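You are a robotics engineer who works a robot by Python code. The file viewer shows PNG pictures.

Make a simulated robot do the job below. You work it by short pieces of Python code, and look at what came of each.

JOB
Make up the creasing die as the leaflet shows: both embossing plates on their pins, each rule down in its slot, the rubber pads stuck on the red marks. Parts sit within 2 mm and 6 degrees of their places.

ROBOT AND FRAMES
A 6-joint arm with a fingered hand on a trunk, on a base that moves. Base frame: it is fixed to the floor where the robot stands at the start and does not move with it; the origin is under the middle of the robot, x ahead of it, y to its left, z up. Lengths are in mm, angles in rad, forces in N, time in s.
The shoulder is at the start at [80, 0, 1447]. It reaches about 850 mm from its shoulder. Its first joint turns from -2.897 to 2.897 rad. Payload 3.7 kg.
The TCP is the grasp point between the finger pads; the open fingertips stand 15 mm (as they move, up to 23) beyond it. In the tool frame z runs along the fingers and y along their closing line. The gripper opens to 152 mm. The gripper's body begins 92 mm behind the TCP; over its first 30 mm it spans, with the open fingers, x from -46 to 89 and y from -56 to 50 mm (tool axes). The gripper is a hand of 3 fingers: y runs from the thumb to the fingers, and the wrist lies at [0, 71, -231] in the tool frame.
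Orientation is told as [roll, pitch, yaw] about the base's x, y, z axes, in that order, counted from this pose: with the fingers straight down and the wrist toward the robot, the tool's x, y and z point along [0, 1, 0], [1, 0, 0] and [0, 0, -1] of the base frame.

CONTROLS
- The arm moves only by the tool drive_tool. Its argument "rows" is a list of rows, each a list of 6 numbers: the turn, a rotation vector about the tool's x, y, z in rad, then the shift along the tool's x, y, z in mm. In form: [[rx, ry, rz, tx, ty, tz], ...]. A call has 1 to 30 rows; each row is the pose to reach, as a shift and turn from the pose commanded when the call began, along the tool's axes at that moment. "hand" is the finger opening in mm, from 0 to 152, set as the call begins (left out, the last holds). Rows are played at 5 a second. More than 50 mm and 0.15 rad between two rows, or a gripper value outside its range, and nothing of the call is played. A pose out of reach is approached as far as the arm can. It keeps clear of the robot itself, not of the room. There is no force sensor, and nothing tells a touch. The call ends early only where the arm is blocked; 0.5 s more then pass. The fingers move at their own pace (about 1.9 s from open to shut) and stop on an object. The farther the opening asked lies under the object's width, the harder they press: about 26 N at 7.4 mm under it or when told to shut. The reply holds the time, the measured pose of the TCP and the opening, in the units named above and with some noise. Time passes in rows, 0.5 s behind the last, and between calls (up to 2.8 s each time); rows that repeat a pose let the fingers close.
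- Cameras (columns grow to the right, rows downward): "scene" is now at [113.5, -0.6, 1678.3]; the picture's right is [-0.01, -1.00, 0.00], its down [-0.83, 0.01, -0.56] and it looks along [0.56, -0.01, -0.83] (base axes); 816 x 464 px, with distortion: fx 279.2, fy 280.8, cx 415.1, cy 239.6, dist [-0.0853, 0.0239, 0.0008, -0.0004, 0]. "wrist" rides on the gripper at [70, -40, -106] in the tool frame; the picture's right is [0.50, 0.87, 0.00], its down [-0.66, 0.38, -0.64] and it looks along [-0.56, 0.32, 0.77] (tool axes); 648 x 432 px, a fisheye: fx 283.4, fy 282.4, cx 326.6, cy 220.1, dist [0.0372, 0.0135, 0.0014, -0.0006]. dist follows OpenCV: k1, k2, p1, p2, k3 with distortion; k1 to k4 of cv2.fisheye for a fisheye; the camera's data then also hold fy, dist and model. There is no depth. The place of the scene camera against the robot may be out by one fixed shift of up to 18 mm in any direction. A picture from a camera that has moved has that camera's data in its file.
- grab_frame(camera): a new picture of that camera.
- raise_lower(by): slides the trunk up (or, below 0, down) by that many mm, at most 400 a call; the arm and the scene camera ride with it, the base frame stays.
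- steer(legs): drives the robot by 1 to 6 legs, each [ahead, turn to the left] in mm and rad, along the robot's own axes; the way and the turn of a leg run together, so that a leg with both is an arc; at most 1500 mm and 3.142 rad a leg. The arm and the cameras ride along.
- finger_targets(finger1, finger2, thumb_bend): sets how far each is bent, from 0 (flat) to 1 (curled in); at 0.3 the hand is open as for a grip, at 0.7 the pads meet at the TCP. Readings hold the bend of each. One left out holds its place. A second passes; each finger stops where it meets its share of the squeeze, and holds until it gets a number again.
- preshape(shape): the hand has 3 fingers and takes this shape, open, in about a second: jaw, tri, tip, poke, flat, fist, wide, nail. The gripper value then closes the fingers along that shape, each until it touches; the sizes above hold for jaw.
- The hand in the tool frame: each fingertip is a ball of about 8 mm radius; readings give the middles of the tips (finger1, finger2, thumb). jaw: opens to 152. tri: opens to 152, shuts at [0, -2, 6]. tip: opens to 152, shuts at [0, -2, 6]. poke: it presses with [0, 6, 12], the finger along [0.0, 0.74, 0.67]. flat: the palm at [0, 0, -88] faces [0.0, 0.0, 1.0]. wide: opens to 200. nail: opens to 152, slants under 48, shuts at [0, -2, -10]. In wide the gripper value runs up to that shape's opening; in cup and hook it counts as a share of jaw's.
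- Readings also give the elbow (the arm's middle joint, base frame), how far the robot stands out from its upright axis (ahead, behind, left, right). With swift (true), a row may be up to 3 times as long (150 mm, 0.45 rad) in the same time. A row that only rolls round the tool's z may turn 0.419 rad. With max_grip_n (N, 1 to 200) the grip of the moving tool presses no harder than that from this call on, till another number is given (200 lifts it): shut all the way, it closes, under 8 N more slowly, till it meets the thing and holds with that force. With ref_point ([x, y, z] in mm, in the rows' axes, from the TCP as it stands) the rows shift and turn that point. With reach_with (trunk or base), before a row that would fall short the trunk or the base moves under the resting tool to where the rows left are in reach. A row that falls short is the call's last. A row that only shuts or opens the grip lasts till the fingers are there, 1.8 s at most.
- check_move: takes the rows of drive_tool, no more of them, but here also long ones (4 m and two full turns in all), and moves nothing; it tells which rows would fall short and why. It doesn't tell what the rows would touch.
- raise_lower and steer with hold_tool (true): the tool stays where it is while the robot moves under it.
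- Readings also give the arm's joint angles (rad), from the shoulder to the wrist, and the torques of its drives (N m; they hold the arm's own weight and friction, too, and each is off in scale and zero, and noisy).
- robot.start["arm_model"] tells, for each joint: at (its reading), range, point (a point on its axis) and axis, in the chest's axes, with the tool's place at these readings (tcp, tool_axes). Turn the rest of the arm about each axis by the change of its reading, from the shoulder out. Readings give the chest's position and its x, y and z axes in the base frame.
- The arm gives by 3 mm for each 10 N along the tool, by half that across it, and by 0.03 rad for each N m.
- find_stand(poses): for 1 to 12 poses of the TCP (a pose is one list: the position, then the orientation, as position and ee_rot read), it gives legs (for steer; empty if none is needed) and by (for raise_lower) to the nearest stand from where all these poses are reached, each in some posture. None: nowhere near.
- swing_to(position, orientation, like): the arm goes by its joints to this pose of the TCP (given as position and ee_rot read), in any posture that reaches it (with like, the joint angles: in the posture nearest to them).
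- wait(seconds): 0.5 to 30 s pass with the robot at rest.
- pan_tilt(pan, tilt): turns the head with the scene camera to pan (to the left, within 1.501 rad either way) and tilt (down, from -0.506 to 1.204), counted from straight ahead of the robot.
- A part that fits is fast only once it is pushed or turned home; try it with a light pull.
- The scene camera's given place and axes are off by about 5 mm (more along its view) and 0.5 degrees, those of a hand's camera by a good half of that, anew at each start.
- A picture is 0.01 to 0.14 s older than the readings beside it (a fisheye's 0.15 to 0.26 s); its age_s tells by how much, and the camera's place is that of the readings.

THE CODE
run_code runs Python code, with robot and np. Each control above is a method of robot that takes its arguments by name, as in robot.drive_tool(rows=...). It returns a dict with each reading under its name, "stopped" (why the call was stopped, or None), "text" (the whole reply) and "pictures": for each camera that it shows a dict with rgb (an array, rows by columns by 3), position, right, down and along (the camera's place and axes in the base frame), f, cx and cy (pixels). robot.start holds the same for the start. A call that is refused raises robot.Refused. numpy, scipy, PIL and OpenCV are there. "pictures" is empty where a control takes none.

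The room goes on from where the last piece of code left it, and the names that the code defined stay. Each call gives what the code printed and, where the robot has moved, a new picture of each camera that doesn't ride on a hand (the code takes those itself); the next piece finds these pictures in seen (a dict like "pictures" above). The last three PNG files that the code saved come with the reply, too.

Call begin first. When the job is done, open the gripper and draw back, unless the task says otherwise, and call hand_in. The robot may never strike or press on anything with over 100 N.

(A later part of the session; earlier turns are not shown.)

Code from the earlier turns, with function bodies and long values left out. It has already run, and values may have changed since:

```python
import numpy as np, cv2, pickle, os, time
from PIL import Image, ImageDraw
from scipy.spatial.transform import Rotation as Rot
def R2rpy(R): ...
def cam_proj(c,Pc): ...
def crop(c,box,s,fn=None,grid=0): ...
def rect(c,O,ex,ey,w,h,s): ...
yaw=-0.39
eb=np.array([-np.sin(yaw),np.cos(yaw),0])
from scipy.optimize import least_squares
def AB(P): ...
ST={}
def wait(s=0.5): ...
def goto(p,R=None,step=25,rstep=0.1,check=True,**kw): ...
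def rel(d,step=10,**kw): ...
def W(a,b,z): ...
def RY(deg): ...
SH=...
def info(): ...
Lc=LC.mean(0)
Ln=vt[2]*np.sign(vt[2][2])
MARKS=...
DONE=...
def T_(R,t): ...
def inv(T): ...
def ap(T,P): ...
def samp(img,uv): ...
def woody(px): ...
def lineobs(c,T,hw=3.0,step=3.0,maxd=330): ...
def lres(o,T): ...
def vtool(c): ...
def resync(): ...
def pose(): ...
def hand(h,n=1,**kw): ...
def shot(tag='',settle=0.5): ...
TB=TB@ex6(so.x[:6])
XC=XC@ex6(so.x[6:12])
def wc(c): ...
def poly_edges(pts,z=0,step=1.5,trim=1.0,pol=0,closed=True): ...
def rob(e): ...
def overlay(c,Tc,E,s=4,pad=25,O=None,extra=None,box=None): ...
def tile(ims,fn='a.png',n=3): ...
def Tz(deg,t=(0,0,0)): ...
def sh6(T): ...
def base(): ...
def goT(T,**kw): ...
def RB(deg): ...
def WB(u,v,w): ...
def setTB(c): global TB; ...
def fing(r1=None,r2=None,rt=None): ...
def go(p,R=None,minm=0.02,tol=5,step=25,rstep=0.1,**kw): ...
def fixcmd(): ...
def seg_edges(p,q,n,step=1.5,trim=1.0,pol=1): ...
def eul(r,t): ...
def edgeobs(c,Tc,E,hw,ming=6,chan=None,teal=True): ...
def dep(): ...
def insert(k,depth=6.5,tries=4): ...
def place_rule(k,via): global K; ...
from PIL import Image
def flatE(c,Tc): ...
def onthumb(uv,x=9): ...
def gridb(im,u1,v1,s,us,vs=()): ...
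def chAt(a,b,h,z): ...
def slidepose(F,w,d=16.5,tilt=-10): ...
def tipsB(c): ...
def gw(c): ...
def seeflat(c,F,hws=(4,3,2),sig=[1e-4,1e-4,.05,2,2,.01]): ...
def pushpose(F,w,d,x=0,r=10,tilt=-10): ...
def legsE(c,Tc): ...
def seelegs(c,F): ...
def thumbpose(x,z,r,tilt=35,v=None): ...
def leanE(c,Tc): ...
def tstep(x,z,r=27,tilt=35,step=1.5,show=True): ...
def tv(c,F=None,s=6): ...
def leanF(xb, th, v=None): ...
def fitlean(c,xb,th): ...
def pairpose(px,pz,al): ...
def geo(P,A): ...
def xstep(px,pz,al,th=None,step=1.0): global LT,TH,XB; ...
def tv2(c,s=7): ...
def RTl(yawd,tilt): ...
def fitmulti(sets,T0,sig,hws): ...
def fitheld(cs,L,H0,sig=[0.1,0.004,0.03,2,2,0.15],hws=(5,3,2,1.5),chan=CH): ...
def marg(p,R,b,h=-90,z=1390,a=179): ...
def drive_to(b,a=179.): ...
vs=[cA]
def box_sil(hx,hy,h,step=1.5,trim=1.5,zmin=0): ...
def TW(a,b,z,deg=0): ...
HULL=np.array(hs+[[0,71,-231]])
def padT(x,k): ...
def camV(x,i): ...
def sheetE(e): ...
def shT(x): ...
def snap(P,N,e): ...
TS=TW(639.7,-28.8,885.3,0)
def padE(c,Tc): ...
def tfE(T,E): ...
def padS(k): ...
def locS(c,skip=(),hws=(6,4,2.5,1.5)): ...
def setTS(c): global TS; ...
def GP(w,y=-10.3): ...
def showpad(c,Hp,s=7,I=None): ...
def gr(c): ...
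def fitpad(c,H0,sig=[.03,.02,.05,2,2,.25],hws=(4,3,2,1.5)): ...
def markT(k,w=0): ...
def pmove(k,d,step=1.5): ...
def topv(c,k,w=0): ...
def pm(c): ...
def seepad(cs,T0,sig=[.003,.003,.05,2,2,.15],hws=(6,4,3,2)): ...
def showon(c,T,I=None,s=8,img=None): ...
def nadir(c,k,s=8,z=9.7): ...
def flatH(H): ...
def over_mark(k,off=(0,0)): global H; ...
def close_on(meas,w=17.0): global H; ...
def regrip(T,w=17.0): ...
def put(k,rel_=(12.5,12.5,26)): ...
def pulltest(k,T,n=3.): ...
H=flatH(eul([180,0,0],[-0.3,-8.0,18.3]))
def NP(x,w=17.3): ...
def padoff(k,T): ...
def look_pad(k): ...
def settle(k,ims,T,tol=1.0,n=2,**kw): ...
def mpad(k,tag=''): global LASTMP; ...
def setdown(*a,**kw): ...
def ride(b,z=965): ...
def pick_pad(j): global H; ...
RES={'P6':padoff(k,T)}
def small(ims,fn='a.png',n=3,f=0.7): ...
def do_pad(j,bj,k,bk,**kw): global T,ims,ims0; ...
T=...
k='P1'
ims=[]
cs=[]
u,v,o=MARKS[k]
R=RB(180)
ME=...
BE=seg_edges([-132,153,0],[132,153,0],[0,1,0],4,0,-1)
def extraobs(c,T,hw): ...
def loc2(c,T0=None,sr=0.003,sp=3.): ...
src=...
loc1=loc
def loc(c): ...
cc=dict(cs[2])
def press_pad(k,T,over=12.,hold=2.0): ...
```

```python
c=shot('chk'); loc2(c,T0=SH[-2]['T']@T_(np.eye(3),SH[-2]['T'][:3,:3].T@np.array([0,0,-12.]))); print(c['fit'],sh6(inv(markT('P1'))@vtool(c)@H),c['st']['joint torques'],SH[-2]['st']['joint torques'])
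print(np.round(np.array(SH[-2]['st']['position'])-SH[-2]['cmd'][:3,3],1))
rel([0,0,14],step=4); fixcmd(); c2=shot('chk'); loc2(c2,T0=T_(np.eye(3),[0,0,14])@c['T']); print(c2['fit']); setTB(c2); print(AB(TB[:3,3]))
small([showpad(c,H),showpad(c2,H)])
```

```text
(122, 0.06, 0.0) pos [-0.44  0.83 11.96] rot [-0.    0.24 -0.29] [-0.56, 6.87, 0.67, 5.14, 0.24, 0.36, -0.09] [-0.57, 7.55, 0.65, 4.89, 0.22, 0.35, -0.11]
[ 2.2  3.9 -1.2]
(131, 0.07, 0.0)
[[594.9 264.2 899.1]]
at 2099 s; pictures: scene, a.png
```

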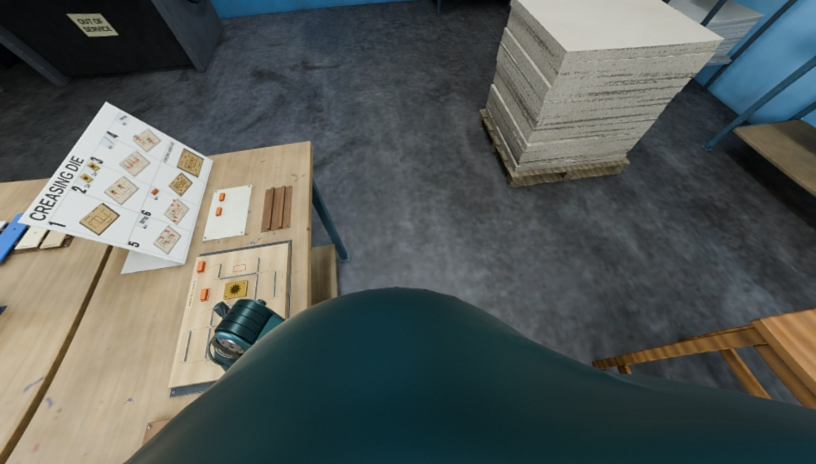

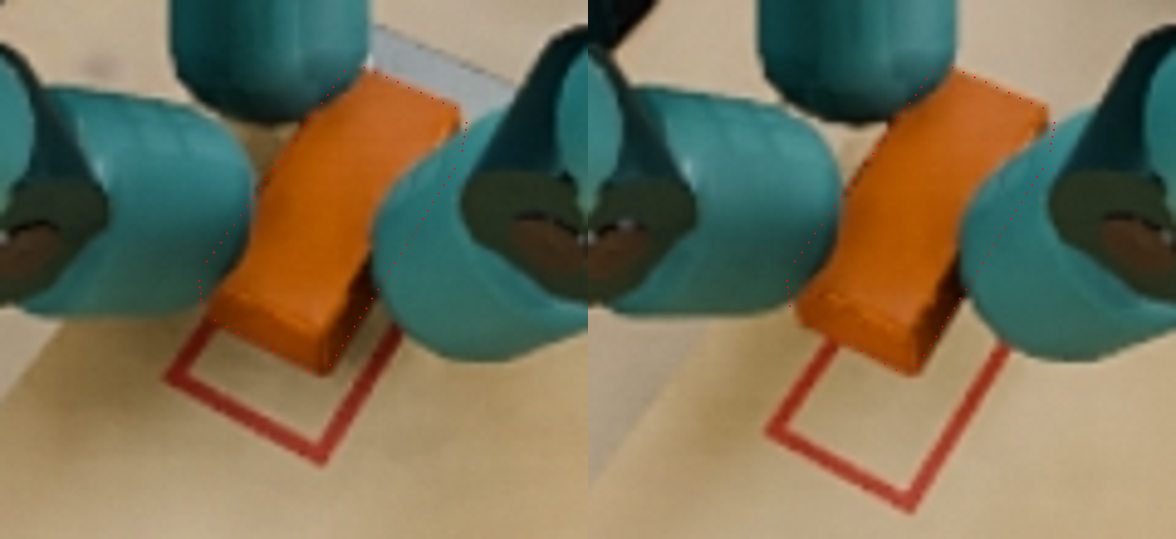

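```python
TB0=TB.copy(); TS0=TW(639.7,-28.8,885.3,0)
def ride(b,z=965):
    global TB,TS
    p,R=pose()
    if p[2]<z-1: go(np.r_[p[:2],z],step=10)
    if abs(base()[1]-b)>10:
        go(W(590,base()[1]-80-190,z),RY(-165),step=15); drive_to(b); resync(); fixcmd(); TB=TB0.copy(); TS=TS0.copy()
def fin_pad(k,**kw):
    global ims,T
    ims,T=put(k,**kw); DONE.add(k); print(padoff(k,T))
    ims,T=settle(k,ims,T,tol=0.95,n=2,**kw)
    if padoff(k,T)[0]<0.95 and padoff(k,T)[1]<3:
        im=press_pad(k,T); c,T=look_pad(k); RES[k]=padoff(k,T); ims+=[im,topv(c,k)]
    small(ims)
fin_pad('P1'); print(RES)
```

```text
free fit pos [ 1.31 -8.77 15.9 ] rot [-177.13   -0.67   -1.15] 29 0.16
in hand pos [ 1.01 -8.56 16.38] rot [-179.2    -1.2    -0.57] 29 0.33 0.0 [[8.4, 5.6, 7.2], [-9.3, 6.4, 6.6], [0.5, -21.0, 7.8]]
884 hover along 0.11 across -0.51 w 10.97 (cmd 12.00) [-0.  -0.1  0.2] (120, 0.06) [6.74 5.11]
885 start along 0.73 across -0.31 w 3.11 (cmd 2.50) [ 0.  -0.1  0.1] (117, 0.06) [6.87 5.27]
888 down along -0.28 across -0.00 w 1.14 (cmd -1.10) [ 0.  -0.1  0.2] (116, 0.07) [6.   4.34]
True
[[10.3, 6.9, 5.7], [-11.4, 7.1, 5.4], [-0.4, -29.2, 5.5]]
P1 sits at along -0.65 across 0.01 yaw 0.8 size 29.1 x 13.4 rms 0.17 (76, 0.04, 0.0)
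(np.float64(0.648862647257949), np.float64(0.7867382007217144))
 press cmd 26.0 [ 0.4 -0.8 26.6] [-0.89 -0.82]
 press cmd 20.4 [ 0.5 -1.  26.6] [-4.38 -4.  ]
reading is 10.4 mm off the command
 press cmd 14.4 [ 0.5 -1.  26.5] [-6.64 -6.82]
P1 sits at along -0.58 across 0.07 yaw 1.2 size 29.2 x 13.4 rms 0.16 (74, 0.03, 0.0)
{'P6': (np.float64(0.751517612312273), np.float64(0.16342621463784351)), 'P5': (np.float64(0.20908292384386698), np.float64(0.09215992663399424)), 'P2': (np.float64(0.24962768697021637), np.float64(0.1255605500457871)), 'P1': (np.float64(0.5825897168886612), np.float64(1.1528695355246208))}
at 2130 s; pictures: scene, a.png
```

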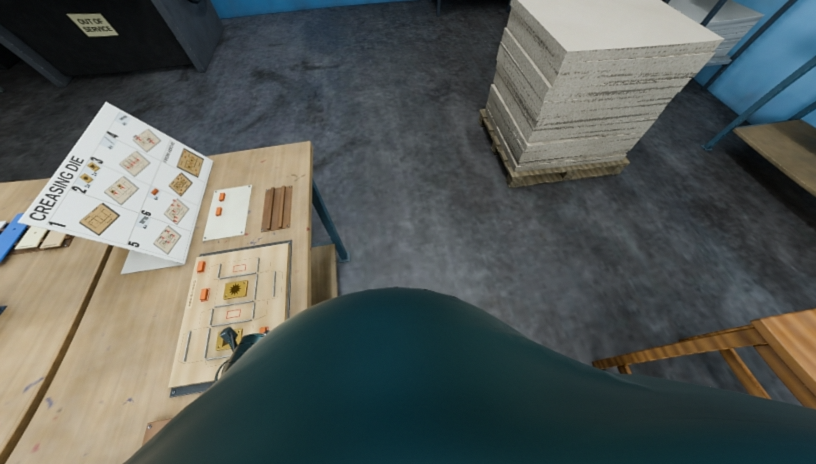

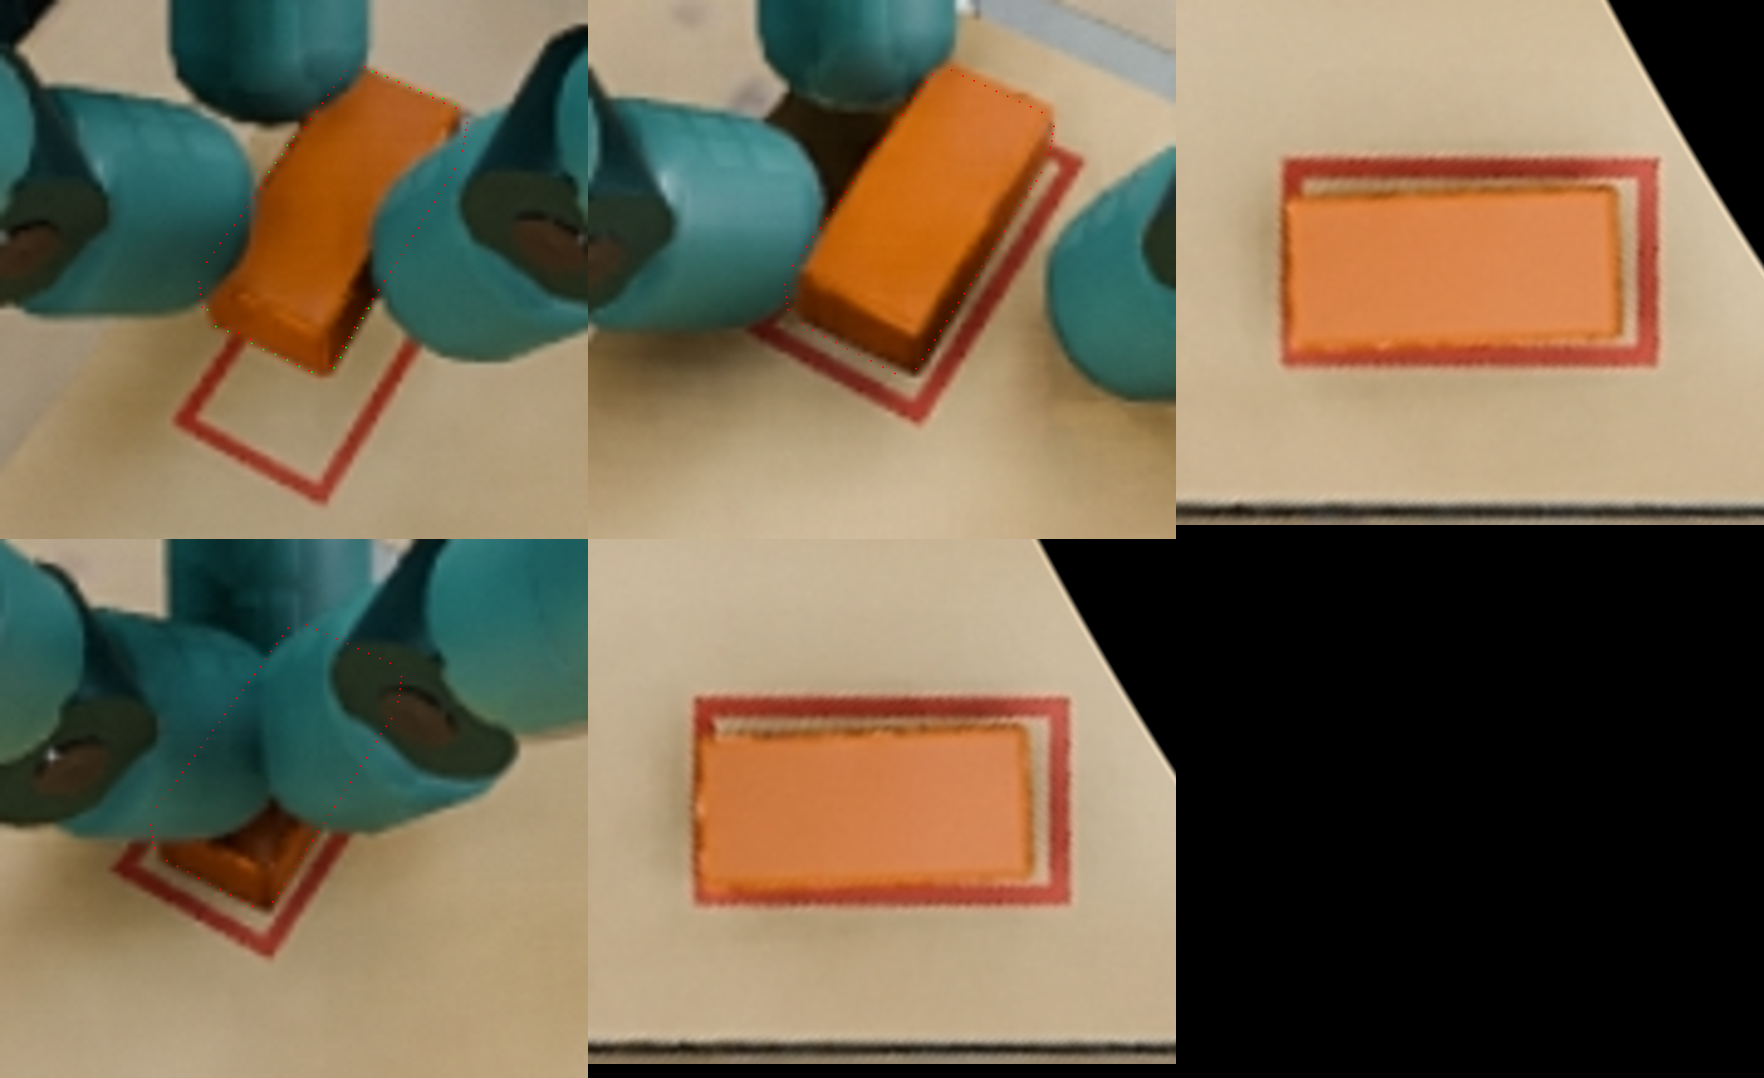

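```python
def GE(w,y=-19.): return Tz(-90)@eul([180,0,0],[0,y,w])
def padS2(j): return padS(j)@Tz(180)
bs=list(range(200,-100,-40)); print(bs)
for z in (1388,1330):
  for j in ('F2','F3'):
    print(z,j,[ (lambda r:(round(float(r[0]),2),round(float(r[1][3]),1)))(marg((TS0@padS2(j)@GE(17))[:3,3],(TS0@padS2(j)@GE(17))[:3,:3],bb,z=z)) for bb in bs])
T=TS0@padS2('F3')@GE(17); print(np.degrees(R2rpy(T[:3,:3])[2]-yaw),AB(T[:3,3]))
for z in (1388,1330):
  bs=list(range(560,280,-40)); print(bs)
  for k in ('P3','P4'):
    T=TB0@markT(k)@GE(17); print(z,k,[ (lambda r:(round(float(r[0]),2),round(float(r[1][3]),1)))(marg(T[:3,3],T[:3,:3],bb,z=z)) for bb in bs])
T=TS0@padS2('F3')@GE(17); Hh=ap(T,HULL); print('leaflet gap (old plane)',((Hh-Lc)@Ln).min())
```

```text
[200, 160, 120, 80, 40, 0, -40, -80]
1388 F2 [(-1.0, 0.2), (-1.0, 0.2), (-1.0, 0.2), (0.37, 0.5), (0.32, 0.7), (0.32, 0.8), (0.35, 0.8), (0.38, 0.9)]
1388 F3 [(-1.0, 0.2), (-1.0, 0.2), (-1.0, 0.2), (-1.0, 0.2), (-1.0, 0.2), (0.33, 0.6), (0.32, 0.7), (0.33, 0.8)]
1330 F2 [(-1.0, 0.2), (-1.0, 0.2), (0.16, 0.6), (0.13, 0.8), (0.13, 0.9), (0.15, 1.0), (0.18, 1.1), (0.22, 1.1)]
1330 F3 [(-1.0, 0.2), (-1.0, 0.2), (-1.0, 0.2), (0.21, 0.5), (0.14, 0.7), (0.13, 0.9), (0.14, 1.0), (0.16, 1.0)]
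-89.99999999999997 [[ 695.7 -167.8  902.3]]
[560, 520, 480, 440, 400, 360, 320]
1388 P3 [(0.4, 1.7), (0.31, 1.8), (0.21, 1.8), (0.11, 1.9), (0.01, 1.9), (-1.0, 1.9), (-1.0, 1.9)]
1388 P4 [(0.67, 1.2), (0.59, 1.4), (0.5, 1.5), (0.42, 1.7), (0.33, 1.7), (0.24, 1.8), (0.14, 1.9)]
[560, 520, 480, 440, 400, 360, 320]
1330 P3 [(0.32, 1.8), (0.24, 1.9), (0.16, 2.0), (0.08, 2.0), (-1.0, 2.1), (-1.0, 2.1), (-1.0, 2.1)]
1330 P4 [(0.52, 1.4), (0.48, 1.6), (0.42, 1.7), (0.34, 1.8), (0.27, 1.9), (0.18, 2.0), (0.1, 2.0)]
leaflet gap (old plane) 0.7473000332240398
at 2130 s; pictures: none, as the robot has not moved
```

```python
cand=[cc for cc in SH if 'cmd' in cc and cc['tag'] in('pads','pad')]
sel=[vs[0],vs[1]]+[cc for cc in cand if abs(AB(cc['cmd'][:3,3])[0][0]-686)<4 and cc['cmd'][2,3]<920][:1]+[cc for cc in cand if abs(AB(cc['cmd'][:3,3])[0][0]-650)<4][:1]
ims=[]
for a0_ in (741,771):
    row=[]
    for cc in sel:
        O=W(a0_+150*np.sin(np.radians(32)),110,879+150*np.cos(np.radians(32))); dn=W(-np.sin(np.radians(32)),0,-np.cos(np.radians(32)))
        row.append(rect(wc(cc),O,-eb,dn,190,170,2.4))
    ims+=row
print([AB(wc(cc)['position'])[0].tolist() for cc in sel])
tile(ims,'a.png',4)
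```

```text
[[692.3, -99.3, 1081.6], [657.0, -83.6, 1041.6], [727.9, -95.5, 1023.6], [691.3, -95.5, 1062.3]]
at 2130 s; pictures: a.png
```

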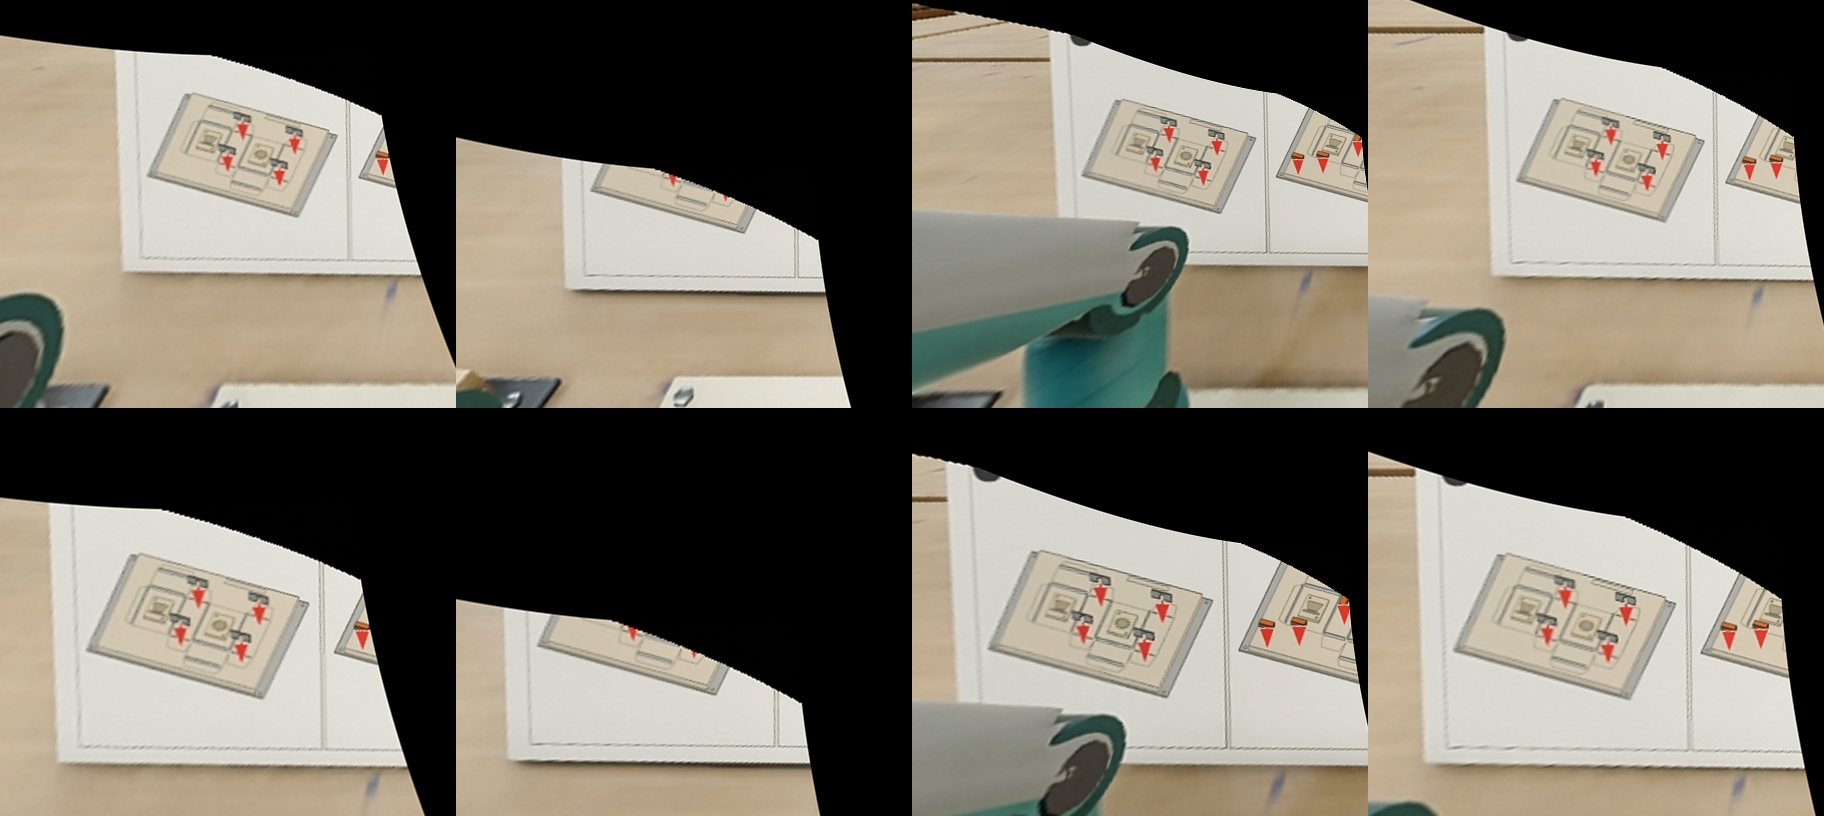

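```python
src='''
PRE_E=(9.5,9.5,45); CL_E=(7,7,28)
def flatE_(H):
    e=Rot.from_matrix((H@Tz(-90))[:3,:3]).as_euler('xyz',degrees=True); return eul([180,0,e[2]],H[:3,3])@Tz(90)
def close_end(meas,w=17.0):
    global H
    for i in range(5):
        c=shot('re'); P=meas(c); e=P[:3,3]-GE(w,-18.8)[:3,3]
        if abs(e[2])<0.55 and abs(e[0])<1.1 and abs(e[1])<0.7: break
        rel(-(c['cmd']@inv(P))[:3,:3]@(e*[.6,.6,.75]),step=1.5)
    print('before',sh6(P),ST['fingertips']); ims=[showE(c,inv(P))]
    fing(*CL_E); wait(0.8); c=shot('re'); P=meas(c); print('closed',sh6(P),ST['fingertips']); ims.append(showE(c,inv(P)))
    H=flatE_(inv(P)); H[1,3]=-17.7; return ims
def showE(c,Hp,s=6,I=None): Tc=inv(XC)@Hp; return overlay(c,Tc,padE(c,Tc),s=s,box=(235,105,375,235),O=None if I is None else I['O'][0])
'''
open('lib23.py','w').write(src); exec(src)
print(sh6(inv(GE(17))),sh6(flatE_(inv(GE(17)))))
ride(-25); j='F3'
Tp=lambda: TS@padS2(j)
go(W(640,-170,965),RY(-100),step=15)
goT(Tp()@GE(55),step=10,max_grip_n=5); fing(*PRE_E); c=shot('pad'); locS(c,hws=(10,6,4,2.5,1.5)); print(c['sfit'],sh6(inv(padS2(j))@c['S'])); info()
Image.fromarray(c['rgb']).resize((1296,864),Image.BICUBIC).save('b.png'); showE(c,inv(c['S'])@padS2(j)).save('a.png')
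```

```text
pos [  0. -19.  17.] rot [180.   0. -90.] pos [  0. -19.  17.] rot [180.   0. -90.]
base [186.5   -28.1    -1.558]
([113, 119], 0.3, 0.02) pos [-19.9    1.14  54.58] rot [-179.87   -0.28  -90.2 ]
tcp [ 695.7 -167.8  940.3] rp [0. 0.] yawT -90.0 q [-1.31  0.76  0.    0.97  0.7  -1.85  1.48] grip 38.8 t 2144.7
at 2145 s; pictures: scene, b.png, a.png
```

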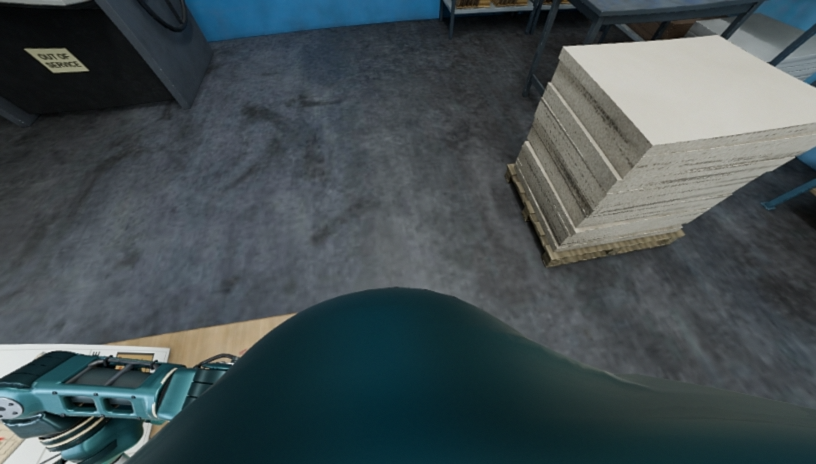

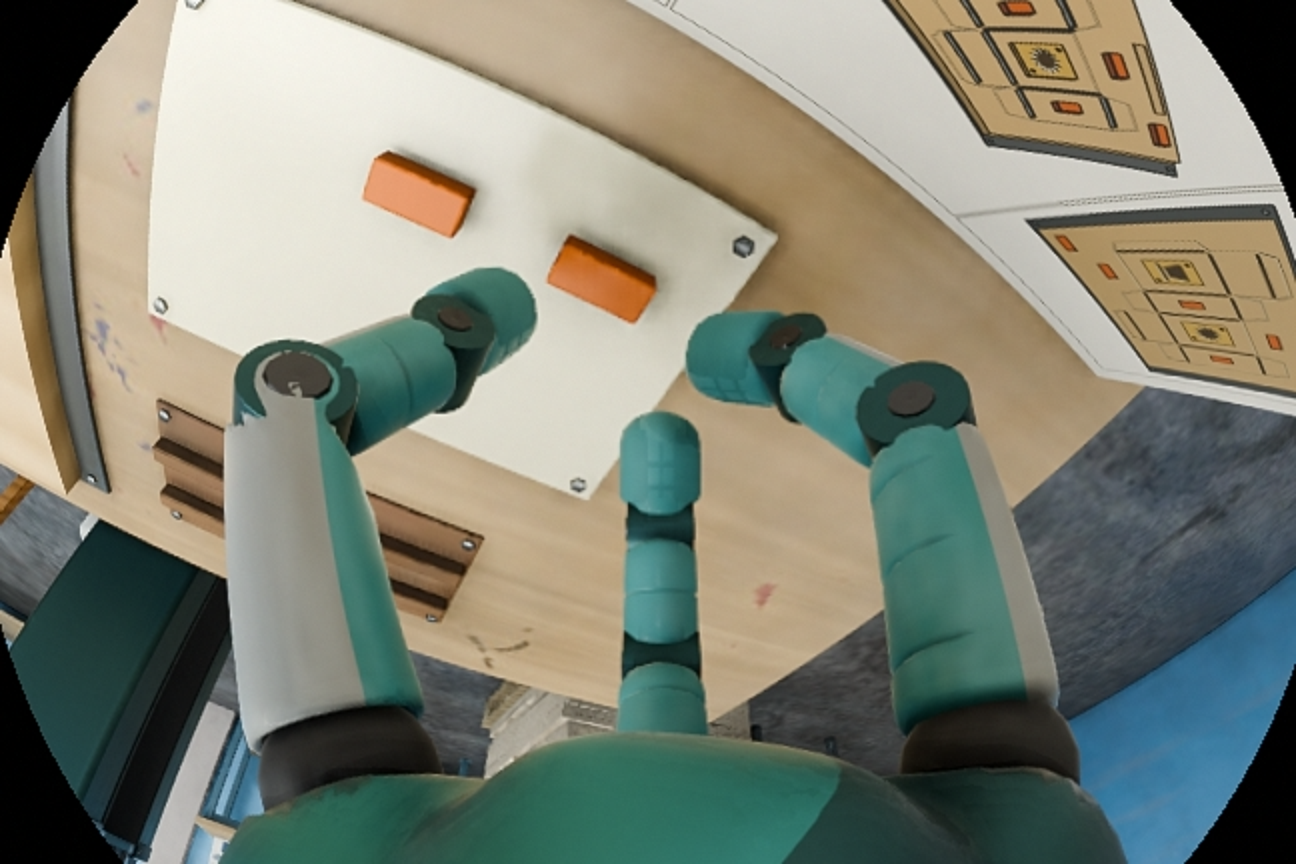

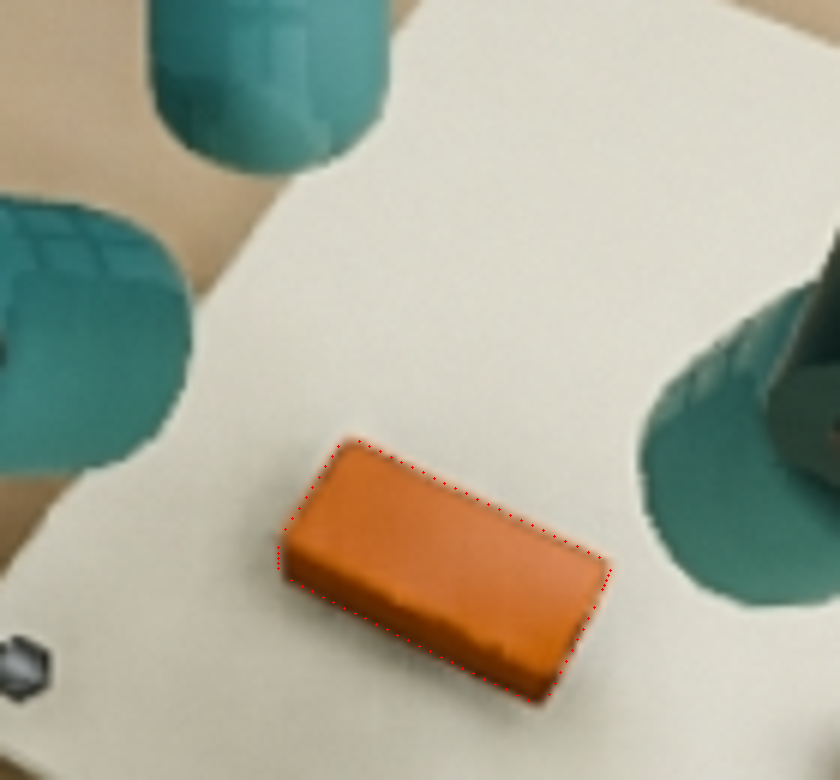

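```python
import glob
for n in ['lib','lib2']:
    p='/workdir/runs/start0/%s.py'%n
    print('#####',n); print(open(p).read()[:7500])
print(GE(17), GP(17,-9.5), padS2('F3'), padS('F3'), MARKS, DONE, RES)
print(ST['fingertips'], ST.keys())
```

```text
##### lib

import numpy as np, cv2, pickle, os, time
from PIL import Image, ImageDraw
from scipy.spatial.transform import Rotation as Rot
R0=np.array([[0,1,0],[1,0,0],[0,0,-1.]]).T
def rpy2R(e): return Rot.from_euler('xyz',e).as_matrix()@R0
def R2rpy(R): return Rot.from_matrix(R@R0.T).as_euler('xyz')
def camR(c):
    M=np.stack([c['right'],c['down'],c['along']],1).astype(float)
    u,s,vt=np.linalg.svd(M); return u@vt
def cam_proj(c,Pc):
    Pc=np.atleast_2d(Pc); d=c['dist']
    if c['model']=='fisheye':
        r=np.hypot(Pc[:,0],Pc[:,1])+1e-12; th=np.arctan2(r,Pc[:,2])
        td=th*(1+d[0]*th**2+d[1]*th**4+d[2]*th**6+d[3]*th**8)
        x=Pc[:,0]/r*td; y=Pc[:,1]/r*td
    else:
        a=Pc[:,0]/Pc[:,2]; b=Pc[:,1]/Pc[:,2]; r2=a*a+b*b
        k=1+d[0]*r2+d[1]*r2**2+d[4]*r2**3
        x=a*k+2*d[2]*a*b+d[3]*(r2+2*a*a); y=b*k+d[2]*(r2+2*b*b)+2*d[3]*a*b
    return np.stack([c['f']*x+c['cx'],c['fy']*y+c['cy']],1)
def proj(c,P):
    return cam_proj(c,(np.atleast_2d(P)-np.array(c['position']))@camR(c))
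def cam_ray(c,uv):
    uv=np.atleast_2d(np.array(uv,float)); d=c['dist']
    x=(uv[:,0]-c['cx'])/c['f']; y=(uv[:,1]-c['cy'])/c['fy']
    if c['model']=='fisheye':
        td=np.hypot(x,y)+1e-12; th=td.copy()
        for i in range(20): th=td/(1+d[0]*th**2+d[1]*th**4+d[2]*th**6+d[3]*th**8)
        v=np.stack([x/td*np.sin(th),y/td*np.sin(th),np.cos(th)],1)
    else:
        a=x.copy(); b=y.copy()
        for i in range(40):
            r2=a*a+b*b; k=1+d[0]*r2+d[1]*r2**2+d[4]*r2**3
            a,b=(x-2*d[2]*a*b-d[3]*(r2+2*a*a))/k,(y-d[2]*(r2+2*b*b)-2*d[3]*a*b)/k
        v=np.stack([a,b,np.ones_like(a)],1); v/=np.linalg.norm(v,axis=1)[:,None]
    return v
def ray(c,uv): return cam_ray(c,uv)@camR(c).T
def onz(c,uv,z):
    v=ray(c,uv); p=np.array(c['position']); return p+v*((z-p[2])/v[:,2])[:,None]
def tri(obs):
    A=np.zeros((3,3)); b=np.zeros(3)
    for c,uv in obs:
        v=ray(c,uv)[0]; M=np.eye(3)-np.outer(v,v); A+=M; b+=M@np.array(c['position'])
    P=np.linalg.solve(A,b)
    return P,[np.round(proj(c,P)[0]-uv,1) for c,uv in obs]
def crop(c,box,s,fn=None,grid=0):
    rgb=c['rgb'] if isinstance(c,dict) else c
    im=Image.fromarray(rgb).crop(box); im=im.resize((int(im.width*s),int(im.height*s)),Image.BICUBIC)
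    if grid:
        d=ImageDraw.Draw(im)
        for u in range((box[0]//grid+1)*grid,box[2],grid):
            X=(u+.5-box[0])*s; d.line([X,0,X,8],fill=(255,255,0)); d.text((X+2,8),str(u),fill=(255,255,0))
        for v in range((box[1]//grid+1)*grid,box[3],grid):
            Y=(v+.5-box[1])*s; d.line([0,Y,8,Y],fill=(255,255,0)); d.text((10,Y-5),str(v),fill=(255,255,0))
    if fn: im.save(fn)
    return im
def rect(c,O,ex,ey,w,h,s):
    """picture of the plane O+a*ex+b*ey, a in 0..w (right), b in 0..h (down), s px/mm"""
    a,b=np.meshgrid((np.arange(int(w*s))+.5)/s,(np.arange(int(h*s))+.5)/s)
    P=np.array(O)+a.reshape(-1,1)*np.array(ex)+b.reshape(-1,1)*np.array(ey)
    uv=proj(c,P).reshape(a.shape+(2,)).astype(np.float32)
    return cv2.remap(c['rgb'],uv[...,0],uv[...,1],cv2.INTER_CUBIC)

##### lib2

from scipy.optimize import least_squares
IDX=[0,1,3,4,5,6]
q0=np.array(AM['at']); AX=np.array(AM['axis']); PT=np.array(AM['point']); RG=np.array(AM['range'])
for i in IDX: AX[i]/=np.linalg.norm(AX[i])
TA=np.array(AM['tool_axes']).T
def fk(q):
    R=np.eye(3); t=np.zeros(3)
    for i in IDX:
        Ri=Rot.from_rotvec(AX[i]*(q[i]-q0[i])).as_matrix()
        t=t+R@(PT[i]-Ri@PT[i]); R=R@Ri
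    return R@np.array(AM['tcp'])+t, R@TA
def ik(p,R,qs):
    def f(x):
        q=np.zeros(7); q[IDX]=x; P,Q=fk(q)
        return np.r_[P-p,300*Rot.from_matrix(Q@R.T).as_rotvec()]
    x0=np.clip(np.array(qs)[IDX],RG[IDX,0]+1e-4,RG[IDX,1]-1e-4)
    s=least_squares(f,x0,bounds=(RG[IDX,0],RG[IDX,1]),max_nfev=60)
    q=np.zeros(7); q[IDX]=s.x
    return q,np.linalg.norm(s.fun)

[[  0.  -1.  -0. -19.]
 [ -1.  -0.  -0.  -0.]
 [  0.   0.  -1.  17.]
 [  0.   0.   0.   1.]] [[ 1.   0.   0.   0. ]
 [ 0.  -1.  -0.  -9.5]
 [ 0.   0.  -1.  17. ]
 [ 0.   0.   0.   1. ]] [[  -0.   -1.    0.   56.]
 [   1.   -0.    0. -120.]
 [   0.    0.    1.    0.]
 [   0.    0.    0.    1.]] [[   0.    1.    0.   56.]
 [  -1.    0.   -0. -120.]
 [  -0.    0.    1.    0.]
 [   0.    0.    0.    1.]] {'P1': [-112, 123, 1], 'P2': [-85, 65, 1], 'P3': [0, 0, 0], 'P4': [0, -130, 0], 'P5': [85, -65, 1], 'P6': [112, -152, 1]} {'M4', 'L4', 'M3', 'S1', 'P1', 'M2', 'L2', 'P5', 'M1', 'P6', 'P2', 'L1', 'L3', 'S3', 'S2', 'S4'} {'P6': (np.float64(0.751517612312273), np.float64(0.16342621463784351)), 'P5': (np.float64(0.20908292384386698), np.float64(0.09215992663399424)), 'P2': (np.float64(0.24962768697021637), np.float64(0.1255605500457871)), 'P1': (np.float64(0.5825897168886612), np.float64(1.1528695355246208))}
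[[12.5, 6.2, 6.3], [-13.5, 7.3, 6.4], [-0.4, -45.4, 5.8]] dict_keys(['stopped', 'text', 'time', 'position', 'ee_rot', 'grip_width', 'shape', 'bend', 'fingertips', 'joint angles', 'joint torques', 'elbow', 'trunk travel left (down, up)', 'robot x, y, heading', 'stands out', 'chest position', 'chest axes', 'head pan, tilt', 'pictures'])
at 2145 s; pictures: none, as the robot has not moved
```

```python
import re
src={n:open(n).read() for n in sorted(glob.glob('/workdir/runs/start0/lib*.py'),key=lambda s:int(re.findall(r'lib(\d*)\.py',s)[0] or 1))}
def show(name):
    last=None
    for n,s in src.items():
        for m in re.finditer(r'^(def %s\(.*?)(?=^\S)'%name,s+'\nX',flags=re.S|re.M): last=(n,m.group(1))
    print(last[1] if last else name+' not in files')
for nm in ['fing','hand','goT','go','goto','rel','GP','GE','padS','padS2','padE','locS','setTS','setTB','loc','vtool','showpad','topv','small','marg','drive_to','fixcmd','resync','shot','sh6','clear','fitmulti']: show(nm)
```

```text
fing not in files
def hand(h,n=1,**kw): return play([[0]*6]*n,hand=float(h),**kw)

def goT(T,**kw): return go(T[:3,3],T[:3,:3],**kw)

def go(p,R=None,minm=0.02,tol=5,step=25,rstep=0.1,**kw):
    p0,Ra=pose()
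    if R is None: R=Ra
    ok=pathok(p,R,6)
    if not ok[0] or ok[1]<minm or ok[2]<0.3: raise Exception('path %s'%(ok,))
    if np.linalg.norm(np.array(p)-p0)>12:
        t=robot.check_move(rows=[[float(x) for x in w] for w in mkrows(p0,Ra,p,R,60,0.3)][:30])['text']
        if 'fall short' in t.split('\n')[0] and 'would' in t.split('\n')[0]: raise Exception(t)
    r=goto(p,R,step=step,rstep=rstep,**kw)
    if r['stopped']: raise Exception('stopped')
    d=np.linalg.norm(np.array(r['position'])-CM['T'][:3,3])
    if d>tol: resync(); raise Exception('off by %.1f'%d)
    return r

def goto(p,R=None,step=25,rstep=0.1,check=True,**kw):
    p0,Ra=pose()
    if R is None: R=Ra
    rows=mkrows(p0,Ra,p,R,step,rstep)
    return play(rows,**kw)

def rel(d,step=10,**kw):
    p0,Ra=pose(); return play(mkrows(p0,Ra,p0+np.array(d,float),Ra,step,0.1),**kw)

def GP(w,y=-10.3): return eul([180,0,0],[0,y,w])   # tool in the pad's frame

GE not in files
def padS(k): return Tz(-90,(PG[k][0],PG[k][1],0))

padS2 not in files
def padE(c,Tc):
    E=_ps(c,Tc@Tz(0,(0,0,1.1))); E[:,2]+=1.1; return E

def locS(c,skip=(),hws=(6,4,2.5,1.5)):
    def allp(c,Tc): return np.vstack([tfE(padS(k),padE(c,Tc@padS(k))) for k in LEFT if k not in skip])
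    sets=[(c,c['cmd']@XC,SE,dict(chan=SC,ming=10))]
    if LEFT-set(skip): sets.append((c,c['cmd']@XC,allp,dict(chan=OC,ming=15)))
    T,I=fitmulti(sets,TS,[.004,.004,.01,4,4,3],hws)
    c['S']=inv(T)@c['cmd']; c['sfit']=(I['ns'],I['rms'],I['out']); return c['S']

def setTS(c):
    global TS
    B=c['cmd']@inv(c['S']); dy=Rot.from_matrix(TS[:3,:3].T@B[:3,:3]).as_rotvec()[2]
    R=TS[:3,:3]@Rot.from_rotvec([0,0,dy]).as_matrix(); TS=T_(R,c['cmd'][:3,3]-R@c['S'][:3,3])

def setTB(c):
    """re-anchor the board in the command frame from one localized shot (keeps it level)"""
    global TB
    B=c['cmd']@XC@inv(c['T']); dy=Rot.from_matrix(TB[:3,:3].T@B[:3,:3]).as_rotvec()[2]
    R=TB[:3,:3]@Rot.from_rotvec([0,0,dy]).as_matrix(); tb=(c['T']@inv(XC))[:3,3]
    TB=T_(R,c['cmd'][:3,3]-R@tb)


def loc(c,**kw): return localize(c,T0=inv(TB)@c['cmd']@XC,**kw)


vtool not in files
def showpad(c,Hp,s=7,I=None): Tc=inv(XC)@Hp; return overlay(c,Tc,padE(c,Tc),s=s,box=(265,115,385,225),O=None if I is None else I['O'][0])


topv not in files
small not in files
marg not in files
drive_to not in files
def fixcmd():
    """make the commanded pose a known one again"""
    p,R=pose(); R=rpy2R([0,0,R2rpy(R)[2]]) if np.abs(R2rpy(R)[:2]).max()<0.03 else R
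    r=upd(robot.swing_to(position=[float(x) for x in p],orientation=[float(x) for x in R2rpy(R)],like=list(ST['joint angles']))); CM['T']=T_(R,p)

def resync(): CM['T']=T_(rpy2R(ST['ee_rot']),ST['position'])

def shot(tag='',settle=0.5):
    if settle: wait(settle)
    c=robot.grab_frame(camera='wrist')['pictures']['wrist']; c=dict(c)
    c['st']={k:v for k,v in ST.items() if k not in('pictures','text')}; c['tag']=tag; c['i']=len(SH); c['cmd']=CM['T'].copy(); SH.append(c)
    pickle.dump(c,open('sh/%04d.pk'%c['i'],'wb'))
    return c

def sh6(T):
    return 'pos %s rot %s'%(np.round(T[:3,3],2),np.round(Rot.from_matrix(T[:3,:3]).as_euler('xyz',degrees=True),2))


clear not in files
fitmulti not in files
at 2145 s; pictures: none, as the robot has not moved
```

```python
import dis
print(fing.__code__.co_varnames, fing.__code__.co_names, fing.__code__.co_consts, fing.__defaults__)
dis.dis(fing)
print(ST['bend'],ST['fingertips'])
c=shot('pad'); locS(c); print(c['sfit'], sh6(inv(padS2('F3'))@c['S']), ST['fingertips'])
crop(c,(0,0,648,432),2.5,'a.png')
```

```text
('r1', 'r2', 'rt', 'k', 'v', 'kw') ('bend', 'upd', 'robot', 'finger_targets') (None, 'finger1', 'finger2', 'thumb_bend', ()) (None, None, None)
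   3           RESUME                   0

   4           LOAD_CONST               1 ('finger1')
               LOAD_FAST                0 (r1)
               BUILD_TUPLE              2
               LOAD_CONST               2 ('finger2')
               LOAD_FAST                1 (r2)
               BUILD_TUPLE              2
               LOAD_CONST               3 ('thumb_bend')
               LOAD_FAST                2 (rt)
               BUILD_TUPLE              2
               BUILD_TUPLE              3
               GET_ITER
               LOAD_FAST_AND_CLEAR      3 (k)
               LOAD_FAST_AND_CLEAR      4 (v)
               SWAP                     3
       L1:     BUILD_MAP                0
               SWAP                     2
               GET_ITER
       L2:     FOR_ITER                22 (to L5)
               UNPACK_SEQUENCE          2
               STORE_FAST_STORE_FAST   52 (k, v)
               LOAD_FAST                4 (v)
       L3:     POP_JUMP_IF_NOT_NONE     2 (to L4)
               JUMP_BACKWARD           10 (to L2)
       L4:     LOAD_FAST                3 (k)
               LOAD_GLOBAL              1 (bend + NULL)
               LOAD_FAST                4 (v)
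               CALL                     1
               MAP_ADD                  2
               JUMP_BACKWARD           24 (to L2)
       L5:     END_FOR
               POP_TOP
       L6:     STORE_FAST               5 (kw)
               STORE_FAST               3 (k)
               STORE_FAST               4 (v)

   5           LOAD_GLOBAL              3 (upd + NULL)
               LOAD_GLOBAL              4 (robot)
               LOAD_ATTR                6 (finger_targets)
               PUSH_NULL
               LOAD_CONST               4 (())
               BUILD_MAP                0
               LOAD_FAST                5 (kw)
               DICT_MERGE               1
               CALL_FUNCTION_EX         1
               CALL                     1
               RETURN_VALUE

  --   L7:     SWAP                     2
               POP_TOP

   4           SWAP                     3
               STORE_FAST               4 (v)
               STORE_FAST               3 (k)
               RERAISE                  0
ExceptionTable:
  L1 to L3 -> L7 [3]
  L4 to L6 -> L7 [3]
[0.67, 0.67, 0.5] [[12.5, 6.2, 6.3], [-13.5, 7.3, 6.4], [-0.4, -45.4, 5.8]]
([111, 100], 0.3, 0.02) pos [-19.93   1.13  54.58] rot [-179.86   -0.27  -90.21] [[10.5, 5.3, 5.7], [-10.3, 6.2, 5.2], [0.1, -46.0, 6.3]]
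at 2145 s; pictures: scene, a.png
```

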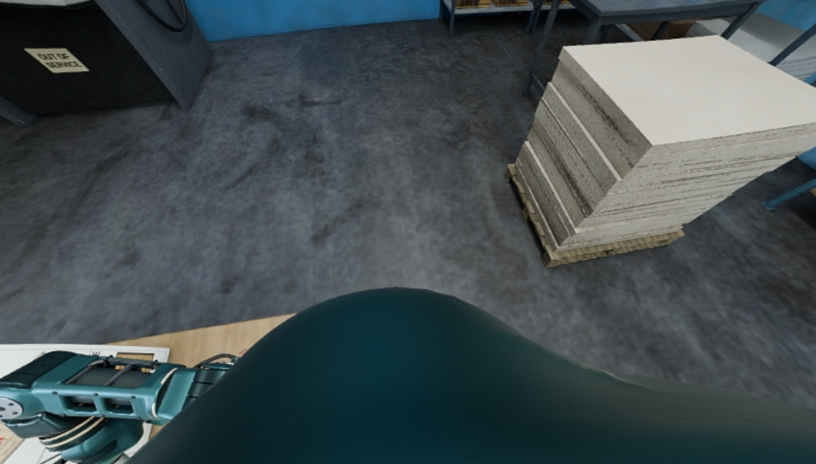

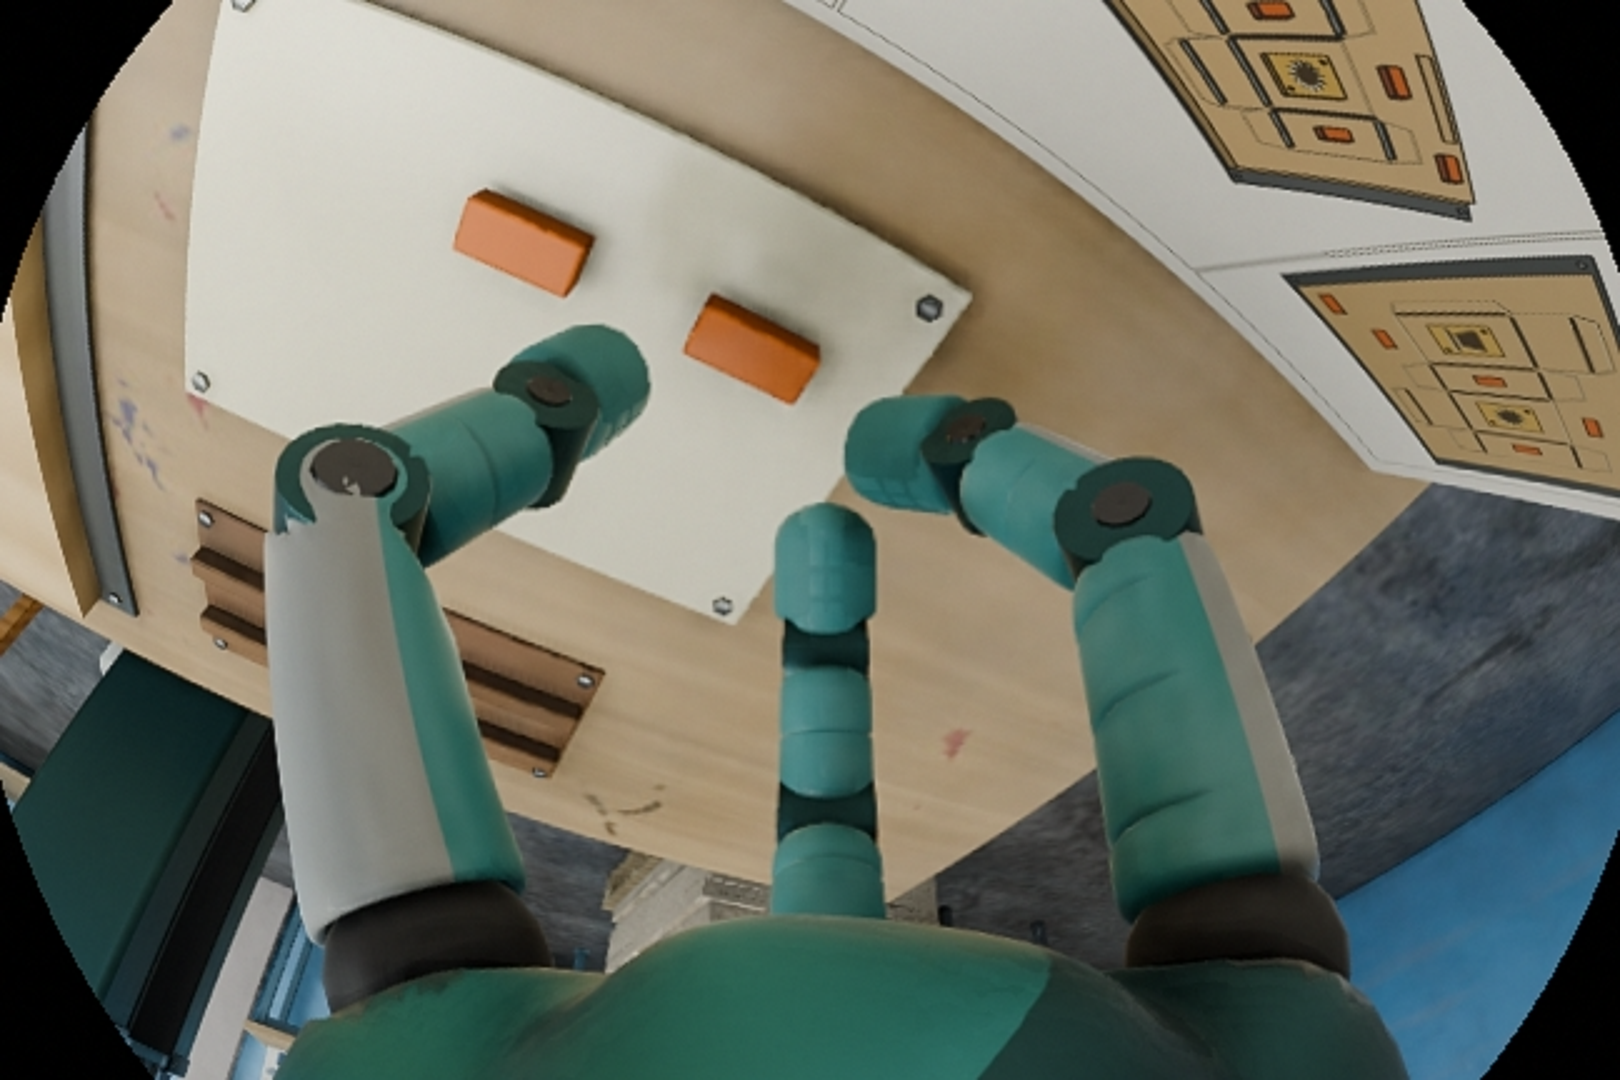

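```python
setTS(c); j='F3'; Tp=lambda: TS@padS2(j)
goT(Tp()@GE(32,-18.8),step=8); c=shot('pad'); locS(c); print(c['sfit'], sh6(inv(padS2(j))@c['S'])); setTS(c)
ims=[showE(c,inv(c['S'])@padS2(j))]
assert c['sfit'][1]<0.4
goT(Tp()@GE(24,-18.8),step=3); c=shot('pad'); locS(c); print(c['sfit'], sh6(inv(padS2(j))@c['S']),ST['fingertips']); setTS(c)
ims.append(showE(c,inv(c['S'])@padS2(j)))
small(ims)
```

```text
([112, 91], 0.38, 0.02) pos [-18.95   0.78  31.6 ] rot [-179.88   -0.29  -89.73]
([112, 84], 0.35, 0.04) pos [-18.91  -0.39  24.88] rot [-179.86   -0.28  -90.18] [[9.2, 5.3, 6.1], [-8.8, 4.8, 5.7], [0.1, -46.0, 6.3]]
at 2148 s; pictures: scene, a.png
```

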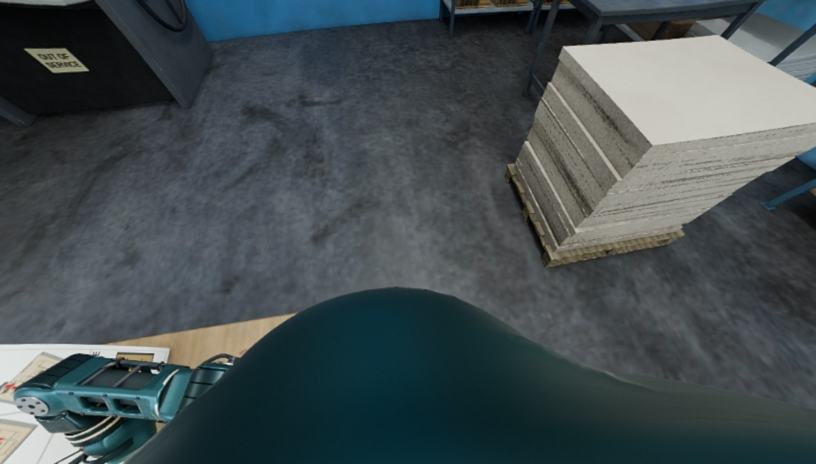

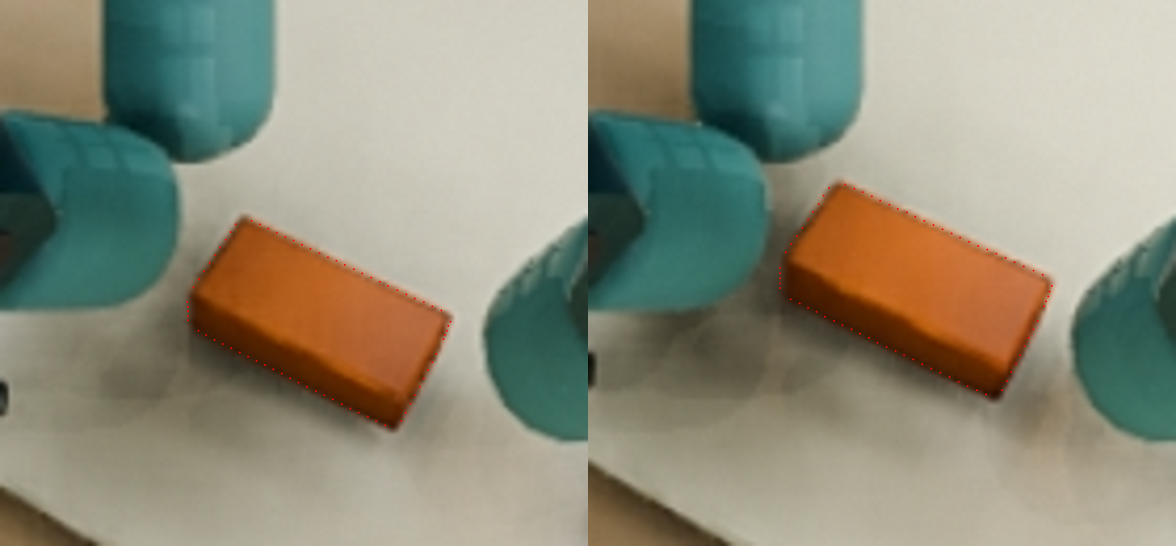

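```python
goT(Tp()@GE(17.5,-18.8),step=2.5)
ims=close_end(lambda c: inv(padS2(j))@locS(c,skip=(j,)),17.0)
c=shot('pad'); H1,I=fitpad(c,H,sig=[.01,.01,.03,2,2,.3]); print('fit',sh6(H1),I['n'],I['rms'],ST['fingertips'],sh6(H))
small(ims)
```

```text
before pos [-18.1    0.15  17.1 ] rot [-179.87    0.    -90.17] [[9.2, 5.3, 6.1], [-8.8, 4.8, 5.7], [0.1, -46.0, 6.3]]
closed pos [-18.18   0.19  17.33] rot [-179.83   -0.08  -90.2 ] [[8.2, 4.1, 6.7], [-6.5, 3.8, 5.8], [0.2, -37.7, 7.0]]
fit pos [  0.91 -17.23  16.43] rot [179.89  -0.01 -89.49] 45 0.26 [[8.2, 4.1, 6.7], [-6.5, 3.8, 5.8], [0.2, -37.7, 7.0]] pos [  0.1  -17.7   17.38] rot [-180.     0.   -90.2]
at 2153 s; pictures: scene, a.png
```

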